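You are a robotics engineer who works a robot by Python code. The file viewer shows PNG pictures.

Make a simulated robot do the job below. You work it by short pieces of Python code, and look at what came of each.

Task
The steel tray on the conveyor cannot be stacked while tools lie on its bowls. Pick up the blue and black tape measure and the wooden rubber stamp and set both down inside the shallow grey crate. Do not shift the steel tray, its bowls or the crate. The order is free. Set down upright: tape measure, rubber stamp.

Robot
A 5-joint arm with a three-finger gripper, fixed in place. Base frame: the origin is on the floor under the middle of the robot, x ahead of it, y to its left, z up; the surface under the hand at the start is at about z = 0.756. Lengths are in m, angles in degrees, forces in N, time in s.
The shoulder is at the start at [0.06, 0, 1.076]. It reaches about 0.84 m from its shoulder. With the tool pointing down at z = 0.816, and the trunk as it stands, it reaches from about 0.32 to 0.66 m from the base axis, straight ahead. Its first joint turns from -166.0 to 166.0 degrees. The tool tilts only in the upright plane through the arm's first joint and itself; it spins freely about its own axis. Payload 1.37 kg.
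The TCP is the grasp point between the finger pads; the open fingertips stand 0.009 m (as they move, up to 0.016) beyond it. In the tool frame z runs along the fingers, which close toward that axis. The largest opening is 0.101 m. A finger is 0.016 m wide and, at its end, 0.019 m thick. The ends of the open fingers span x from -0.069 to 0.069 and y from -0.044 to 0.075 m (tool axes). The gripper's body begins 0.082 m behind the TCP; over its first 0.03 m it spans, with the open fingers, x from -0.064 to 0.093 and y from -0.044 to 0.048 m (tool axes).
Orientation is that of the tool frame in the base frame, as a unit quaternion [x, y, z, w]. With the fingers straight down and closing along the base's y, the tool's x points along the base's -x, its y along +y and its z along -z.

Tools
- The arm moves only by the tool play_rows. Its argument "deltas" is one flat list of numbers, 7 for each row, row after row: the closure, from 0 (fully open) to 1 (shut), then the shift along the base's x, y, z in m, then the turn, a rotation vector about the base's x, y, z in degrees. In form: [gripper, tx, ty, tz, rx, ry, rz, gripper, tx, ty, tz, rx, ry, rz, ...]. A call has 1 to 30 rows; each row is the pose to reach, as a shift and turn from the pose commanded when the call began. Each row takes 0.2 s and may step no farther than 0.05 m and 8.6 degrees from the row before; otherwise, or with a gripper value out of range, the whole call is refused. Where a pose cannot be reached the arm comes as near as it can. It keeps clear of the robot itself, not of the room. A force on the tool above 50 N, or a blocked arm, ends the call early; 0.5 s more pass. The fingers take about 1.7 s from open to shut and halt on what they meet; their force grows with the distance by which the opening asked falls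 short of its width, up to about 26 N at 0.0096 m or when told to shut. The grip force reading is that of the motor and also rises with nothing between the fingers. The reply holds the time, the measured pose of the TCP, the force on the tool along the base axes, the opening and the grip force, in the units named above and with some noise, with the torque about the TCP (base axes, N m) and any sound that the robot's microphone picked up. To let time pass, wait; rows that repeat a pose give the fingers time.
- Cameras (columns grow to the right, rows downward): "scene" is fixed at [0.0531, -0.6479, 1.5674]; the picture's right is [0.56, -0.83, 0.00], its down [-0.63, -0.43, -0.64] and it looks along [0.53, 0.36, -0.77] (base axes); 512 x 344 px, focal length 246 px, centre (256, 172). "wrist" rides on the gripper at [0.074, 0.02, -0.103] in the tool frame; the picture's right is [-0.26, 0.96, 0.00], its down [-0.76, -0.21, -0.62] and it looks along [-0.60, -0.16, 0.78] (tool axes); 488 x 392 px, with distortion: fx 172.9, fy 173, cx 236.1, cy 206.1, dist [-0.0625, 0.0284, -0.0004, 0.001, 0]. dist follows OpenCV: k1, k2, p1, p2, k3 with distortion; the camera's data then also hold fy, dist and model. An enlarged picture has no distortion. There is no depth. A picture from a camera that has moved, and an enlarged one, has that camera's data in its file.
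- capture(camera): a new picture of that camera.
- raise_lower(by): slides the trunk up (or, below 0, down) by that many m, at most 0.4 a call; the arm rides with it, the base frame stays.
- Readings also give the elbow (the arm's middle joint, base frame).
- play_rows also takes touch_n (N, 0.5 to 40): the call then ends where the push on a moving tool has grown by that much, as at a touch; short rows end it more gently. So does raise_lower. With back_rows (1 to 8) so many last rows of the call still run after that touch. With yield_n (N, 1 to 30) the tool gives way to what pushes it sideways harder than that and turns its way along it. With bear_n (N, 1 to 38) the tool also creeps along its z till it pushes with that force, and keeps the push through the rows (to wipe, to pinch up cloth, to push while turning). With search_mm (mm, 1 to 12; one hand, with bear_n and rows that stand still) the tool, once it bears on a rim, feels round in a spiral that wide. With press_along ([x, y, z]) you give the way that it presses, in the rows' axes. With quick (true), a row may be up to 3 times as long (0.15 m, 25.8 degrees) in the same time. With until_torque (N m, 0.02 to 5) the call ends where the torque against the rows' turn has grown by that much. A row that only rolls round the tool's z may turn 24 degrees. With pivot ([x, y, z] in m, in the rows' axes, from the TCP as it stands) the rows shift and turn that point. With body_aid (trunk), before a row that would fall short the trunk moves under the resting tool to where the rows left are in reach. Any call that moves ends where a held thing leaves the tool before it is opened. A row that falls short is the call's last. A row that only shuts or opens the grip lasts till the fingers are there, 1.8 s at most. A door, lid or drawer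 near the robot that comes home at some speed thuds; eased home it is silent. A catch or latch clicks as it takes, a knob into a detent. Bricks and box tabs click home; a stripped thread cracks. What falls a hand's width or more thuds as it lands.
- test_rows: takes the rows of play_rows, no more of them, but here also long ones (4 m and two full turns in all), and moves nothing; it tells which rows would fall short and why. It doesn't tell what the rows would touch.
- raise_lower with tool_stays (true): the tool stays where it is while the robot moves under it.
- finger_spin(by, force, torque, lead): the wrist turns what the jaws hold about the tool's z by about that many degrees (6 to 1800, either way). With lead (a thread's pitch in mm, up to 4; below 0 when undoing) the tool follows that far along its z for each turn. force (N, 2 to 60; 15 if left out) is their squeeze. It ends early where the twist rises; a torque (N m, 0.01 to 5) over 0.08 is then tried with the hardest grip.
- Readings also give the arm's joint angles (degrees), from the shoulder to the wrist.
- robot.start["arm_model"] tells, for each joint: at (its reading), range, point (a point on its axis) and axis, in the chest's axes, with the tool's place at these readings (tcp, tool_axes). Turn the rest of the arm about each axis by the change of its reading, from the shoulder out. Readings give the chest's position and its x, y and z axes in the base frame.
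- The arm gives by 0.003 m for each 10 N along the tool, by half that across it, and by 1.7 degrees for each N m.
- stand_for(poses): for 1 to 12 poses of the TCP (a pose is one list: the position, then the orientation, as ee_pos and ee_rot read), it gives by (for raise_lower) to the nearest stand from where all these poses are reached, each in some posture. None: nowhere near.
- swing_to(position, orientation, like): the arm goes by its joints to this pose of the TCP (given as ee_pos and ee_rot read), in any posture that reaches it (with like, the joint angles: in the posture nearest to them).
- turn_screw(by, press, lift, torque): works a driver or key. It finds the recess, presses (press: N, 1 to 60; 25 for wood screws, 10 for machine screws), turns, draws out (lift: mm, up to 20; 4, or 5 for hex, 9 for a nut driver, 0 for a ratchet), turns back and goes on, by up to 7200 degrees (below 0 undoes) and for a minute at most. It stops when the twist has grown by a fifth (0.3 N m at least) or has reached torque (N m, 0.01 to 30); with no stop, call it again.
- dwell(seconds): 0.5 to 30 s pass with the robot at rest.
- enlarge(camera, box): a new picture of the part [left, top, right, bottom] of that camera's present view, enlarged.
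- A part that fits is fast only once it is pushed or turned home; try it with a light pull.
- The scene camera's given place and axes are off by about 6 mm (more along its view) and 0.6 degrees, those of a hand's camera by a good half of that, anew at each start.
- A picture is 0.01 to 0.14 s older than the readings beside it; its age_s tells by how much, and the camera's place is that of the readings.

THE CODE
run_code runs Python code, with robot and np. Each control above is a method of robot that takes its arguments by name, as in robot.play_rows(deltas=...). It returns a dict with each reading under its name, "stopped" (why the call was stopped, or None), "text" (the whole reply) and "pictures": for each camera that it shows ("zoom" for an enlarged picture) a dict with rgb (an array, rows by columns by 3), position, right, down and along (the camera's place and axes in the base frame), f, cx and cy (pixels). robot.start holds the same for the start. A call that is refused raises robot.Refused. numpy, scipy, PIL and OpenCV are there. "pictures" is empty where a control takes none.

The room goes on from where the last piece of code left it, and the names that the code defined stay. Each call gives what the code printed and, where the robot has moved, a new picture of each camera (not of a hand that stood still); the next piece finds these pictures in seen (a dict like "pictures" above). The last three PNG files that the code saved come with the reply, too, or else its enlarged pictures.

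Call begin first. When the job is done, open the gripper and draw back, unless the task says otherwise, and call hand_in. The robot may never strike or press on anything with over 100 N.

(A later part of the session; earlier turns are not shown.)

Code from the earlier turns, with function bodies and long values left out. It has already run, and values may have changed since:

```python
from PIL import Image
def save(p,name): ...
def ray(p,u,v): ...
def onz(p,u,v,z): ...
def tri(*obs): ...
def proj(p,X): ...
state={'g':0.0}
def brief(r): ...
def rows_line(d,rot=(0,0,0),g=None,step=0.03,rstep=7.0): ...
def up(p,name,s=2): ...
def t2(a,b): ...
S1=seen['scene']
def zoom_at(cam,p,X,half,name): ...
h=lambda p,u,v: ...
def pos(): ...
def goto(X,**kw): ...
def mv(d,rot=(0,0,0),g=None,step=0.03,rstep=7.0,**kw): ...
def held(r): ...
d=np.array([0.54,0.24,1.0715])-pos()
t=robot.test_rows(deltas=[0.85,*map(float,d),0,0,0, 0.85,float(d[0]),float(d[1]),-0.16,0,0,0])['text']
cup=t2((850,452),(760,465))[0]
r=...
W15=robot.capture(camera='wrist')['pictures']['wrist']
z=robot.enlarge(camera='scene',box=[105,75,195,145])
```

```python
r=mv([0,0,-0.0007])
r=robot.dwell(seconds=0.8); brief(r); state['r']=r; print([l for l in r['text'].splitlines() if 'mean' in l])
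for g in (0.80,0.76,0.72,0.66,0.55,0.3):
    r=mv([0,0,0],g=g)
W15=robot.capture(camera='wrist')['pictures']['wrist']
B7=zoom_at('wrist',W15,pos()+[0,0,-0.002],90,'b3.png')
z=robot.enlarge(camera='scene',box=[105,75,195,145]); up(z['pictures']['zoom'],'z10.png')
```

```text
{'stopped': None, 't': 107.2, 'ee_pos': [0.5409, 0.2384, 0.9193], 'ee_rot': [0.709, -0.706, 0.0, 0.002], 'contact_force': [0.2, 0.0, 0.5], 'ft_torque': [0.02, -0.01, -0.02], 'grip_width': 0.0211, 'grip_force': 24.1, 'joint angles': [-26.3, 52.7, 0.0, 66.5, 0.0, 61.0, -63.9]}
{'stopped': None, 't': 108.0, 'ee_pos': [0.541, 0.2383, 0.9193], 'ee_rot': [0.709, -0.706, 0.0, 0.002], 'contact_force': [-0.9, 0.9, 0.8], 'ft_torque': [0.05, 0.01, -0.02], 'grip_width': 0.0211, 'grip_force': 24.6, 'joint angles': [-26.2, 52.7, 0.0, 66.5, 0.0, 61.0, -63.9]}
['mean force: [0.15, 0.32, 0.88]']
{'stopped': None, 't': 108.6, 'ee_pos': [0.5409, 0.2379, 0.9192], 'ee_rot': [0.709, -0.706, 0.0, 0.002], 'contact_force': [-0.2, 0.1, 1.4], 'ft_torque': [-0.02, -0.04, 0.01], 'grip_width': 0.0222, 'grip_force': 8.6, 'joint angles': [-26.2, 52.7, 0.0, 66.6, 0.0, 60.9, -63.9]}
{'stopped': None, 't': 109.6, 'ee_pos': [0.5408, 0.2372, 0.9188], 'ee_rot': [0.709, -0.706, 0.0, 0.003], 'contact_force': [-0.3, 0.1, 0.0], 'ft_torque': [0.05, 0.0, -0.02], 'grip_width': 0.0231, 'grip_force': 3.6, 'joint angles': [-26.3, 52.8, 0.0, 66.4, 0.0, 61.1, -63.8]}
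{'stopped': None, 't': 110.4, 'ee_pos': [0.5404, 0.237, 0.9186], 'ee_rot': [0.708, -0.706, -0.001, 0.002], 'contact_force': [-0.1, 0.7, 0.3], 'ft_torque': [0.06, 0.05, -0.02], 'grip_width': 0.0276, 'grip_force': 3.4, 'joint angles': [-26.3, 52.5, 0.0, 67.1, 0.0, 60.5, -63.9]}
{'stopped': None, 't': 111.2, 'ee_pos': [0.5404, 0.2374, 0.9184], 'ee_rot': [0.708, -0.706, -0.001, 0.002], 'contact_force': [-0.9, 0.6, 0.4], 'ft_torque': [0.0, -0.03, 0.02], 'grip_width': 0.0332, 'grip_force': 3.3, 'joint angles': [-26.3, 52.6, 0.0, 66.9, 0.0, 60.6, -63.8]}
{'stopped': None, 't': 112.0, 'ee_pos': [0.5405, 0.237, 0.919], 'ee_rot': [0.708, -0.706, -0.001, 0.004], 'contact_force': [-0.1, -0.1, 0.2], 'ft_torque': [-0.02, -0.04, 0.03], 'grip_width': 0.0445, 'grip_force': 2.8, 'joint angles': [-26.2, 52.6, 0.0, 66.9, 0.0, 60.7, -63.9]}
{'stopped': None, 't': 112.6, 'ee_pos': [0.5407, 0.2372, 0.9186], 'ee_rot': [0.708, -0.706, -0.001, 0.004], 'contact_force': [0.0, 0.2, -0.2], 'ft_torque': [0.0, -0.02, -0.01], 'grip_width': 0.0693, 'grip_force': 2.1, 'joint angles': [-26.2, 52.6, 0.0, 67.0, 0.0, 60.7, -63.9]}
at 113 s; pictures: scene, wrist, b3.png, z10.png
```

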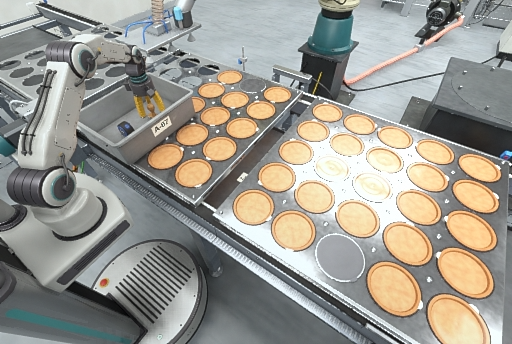

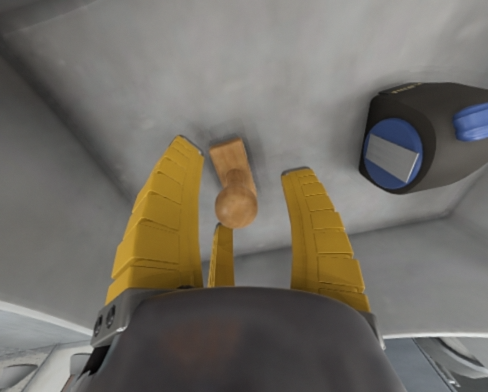

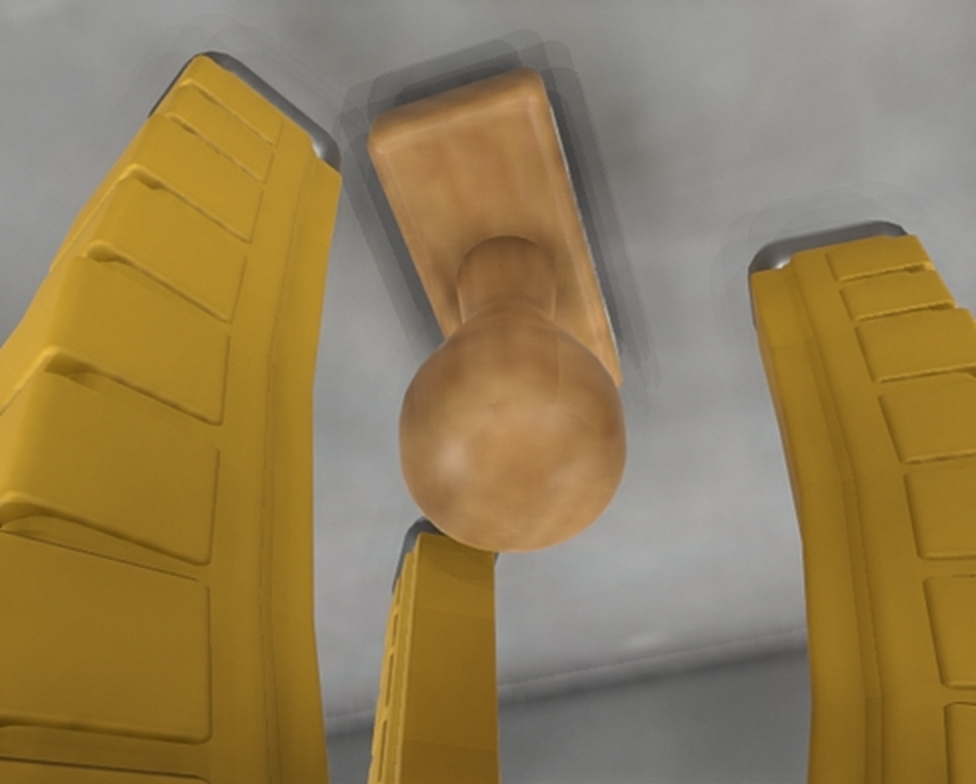

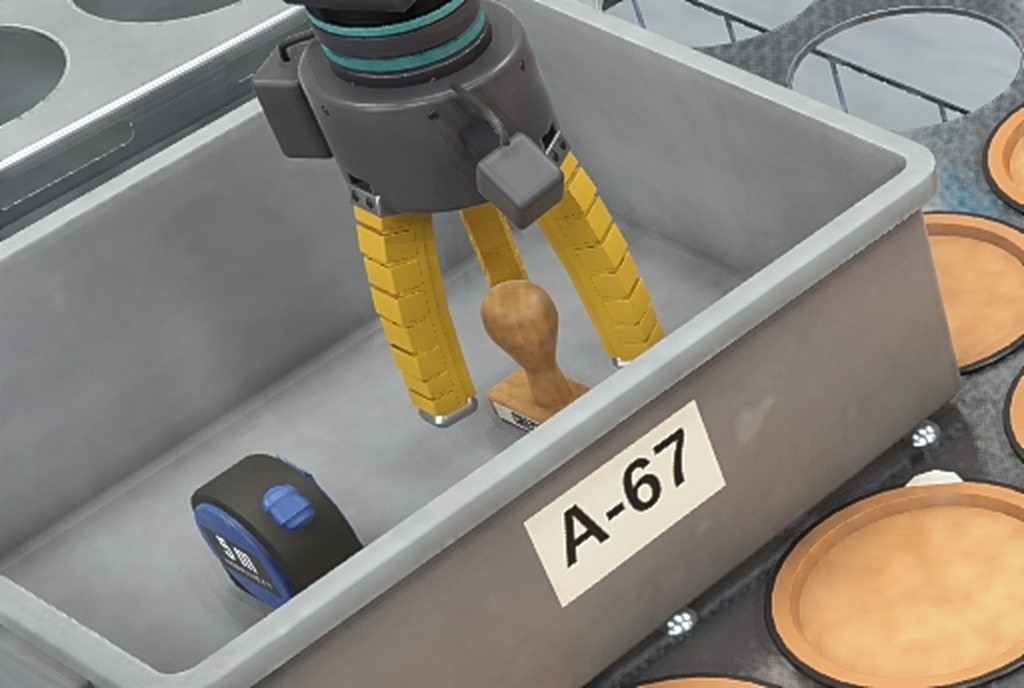

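```python
r=mv([0,0,0.06],step=0.012)
r=mv([0,0,0.09],step=0.025)
r=mv([0,0,0],g=0.0)
r=goto([0.47,0.22,1.12],step=0.025)
Wf=robot.capture(camera='wrist')['pictures']['wrist']; up(Wf,'wf.png')
r=goto([0.426,-0.02,1.15],step=0.03)
r=robot.dwell(seconds=2.0); brief(r)
Sf=robot.capture(camera='scene')['pictures']['scene']
z=robot.enlarge(camera='scene',box=[55,60,215,175])['pictures']['zoom']; up(z,'zf.png')
a=np.array(S1['rgb']).astype(int);b=np.array(Sf['rgb']).astype(int)
dif=np.clip(np.abs(a-b).max(2)*4,0,255).astype(np.uint8)
Image.fromarray(dif).resize((1024,688),Image.NEAREST).save('dif.png')
```

```text
{'stopped': None, 't': 114.0, 'ee_pos': [0.5411, 0.2374, 0.9809], 'ee_rot': [0.708, -0.706, -0.001, 0.002], 'contact_force': [0.1, -0.1, 0.2], 'ft_torque': [-0.01, 0.0, 0.0], 'grip_width': 0.0693, 'grip_force': 2.2, 'joint angles': [-26.2, 48.6, 0.0, 61.6, 0.0, 70.0, -63.9]}
{'stopped': None, 't': 115.3, 'ee_pos': [0.5397, 0.237, 1.0698], 'ee_rot': [0.708, -0.706, -0.001, 0.002], 'contact_force': [0.6, 0.4, -0.4], 'ft_torque': [0.02, 0.01, 0.01], 'grip_width': 0.0693, 'grip_force': 2.0, 'joint angles': [-26.2, 47.0, 0.0, 45.3, 0.0, 87.8, -63.9]}
{'stopped': None, 't': 116.2, 'ee_pos': [0.5396, 0.2366, 1.0693], 'ee_rot': [0.708, -0.706, -0.001, 0.004], 'contact_force': [-0.3, -0.1, 1.1], 'ft_torque': [-0.01, 0.04, 0.0], 'grip_width': 0.0983, 'grip_force': 0.1, 'joint angles': [-26.2, 47.0, 0.0, 45.4, 0.0, 87.8, -63.9]}
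{'stopped': None, 't': 117.6, 'ee_pos': [0.4719, 0.2207, 1.1212], 'ee_rot': [0.708, -0.706, -0.001, 0.002], 'contact_force': [0.4, 0.3, -0.1], 'ft_torque': [0.01, -0.01, 0.0], 'grip_width': 0.0983, 'grip_force': 0.1, 'joint angles': [-28.0, 30.3, 0.0, 65.9, 0.0, 83.9, -62.1]}
{'stopped': None, 't': 120.2, 'ee_pos': [0.424, -0.0194, 1.1496], 'ee_rot': [0.708, -0.706, -0.001, 0.002], 'contact_force': [-0.3, 0.1, -0.5], 'ft_torque': [0.03, -0.01, 0.01], 'grip_width': 0.0983, 'grip_force': 0.0, 'joint angles': [3.2, 11.4, 0.0, 89.7, 0.0, 79.1, -93.4]}
{'stopped': None, 't': 122.2, 'ee_pos': [0.4244, -0.0195, 1.1496], 'ee_rot': [0.708, -0.706, -0.001, 0.002], 'contact_force': [0.4, 0.0, -0.7], 'ft_torque': [-0.04, -0.01, -0.01], 'grip_width': 0.0983, 'grip_force': 0.0, 'joint angles': [3.2, 11.5, 0.0, 89.6, 0.0, 79.1, -93.4]}
at 122 s; pictures: scene, wrist, wf.png, zf.png, dif.png
```

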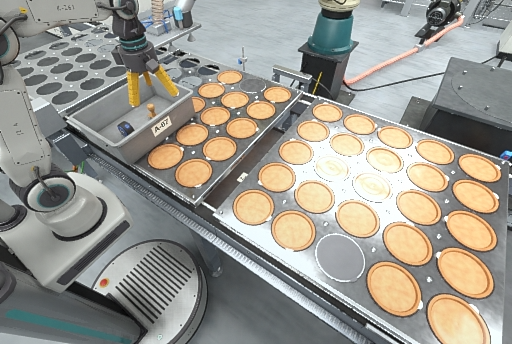

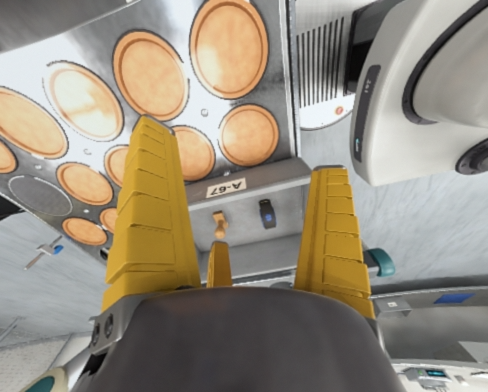

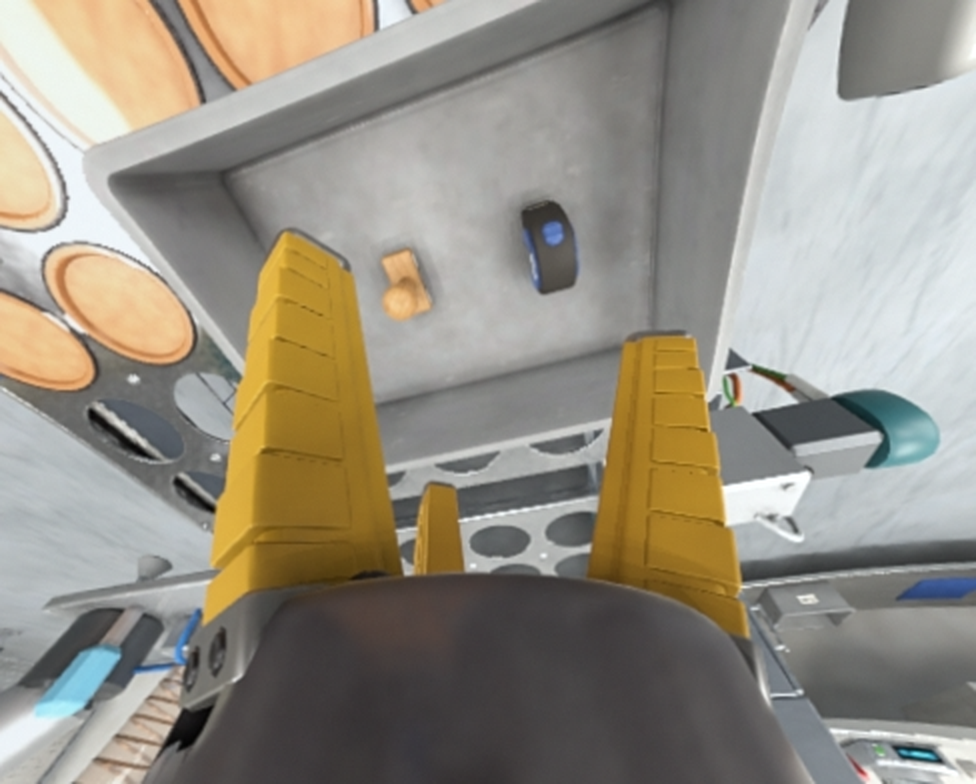

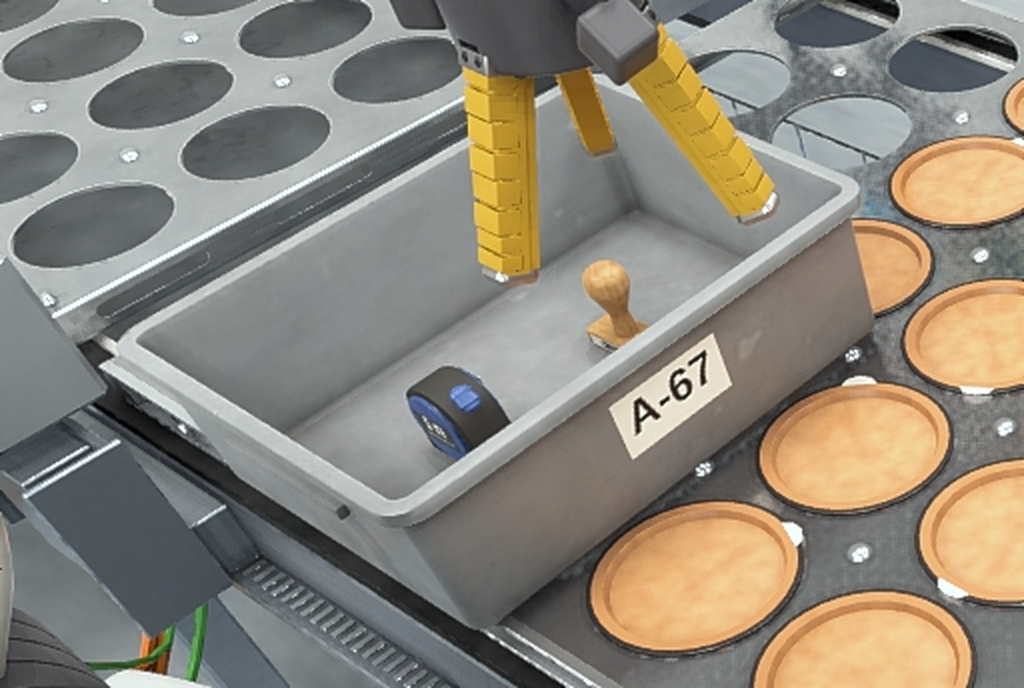

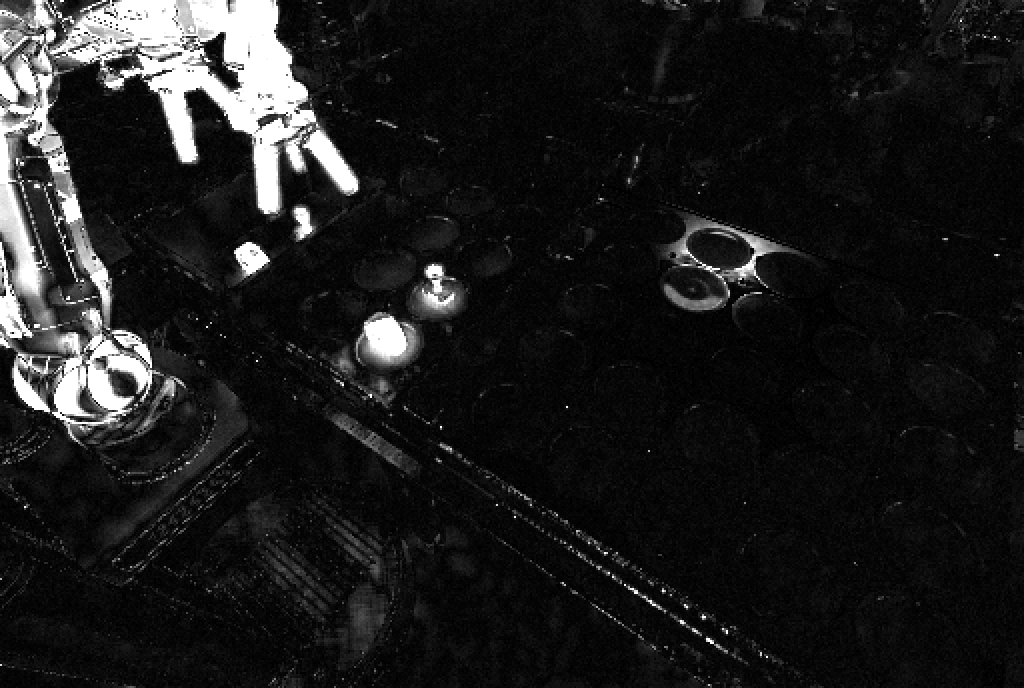

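Request:
hand_in()

```text
Handed in.
```

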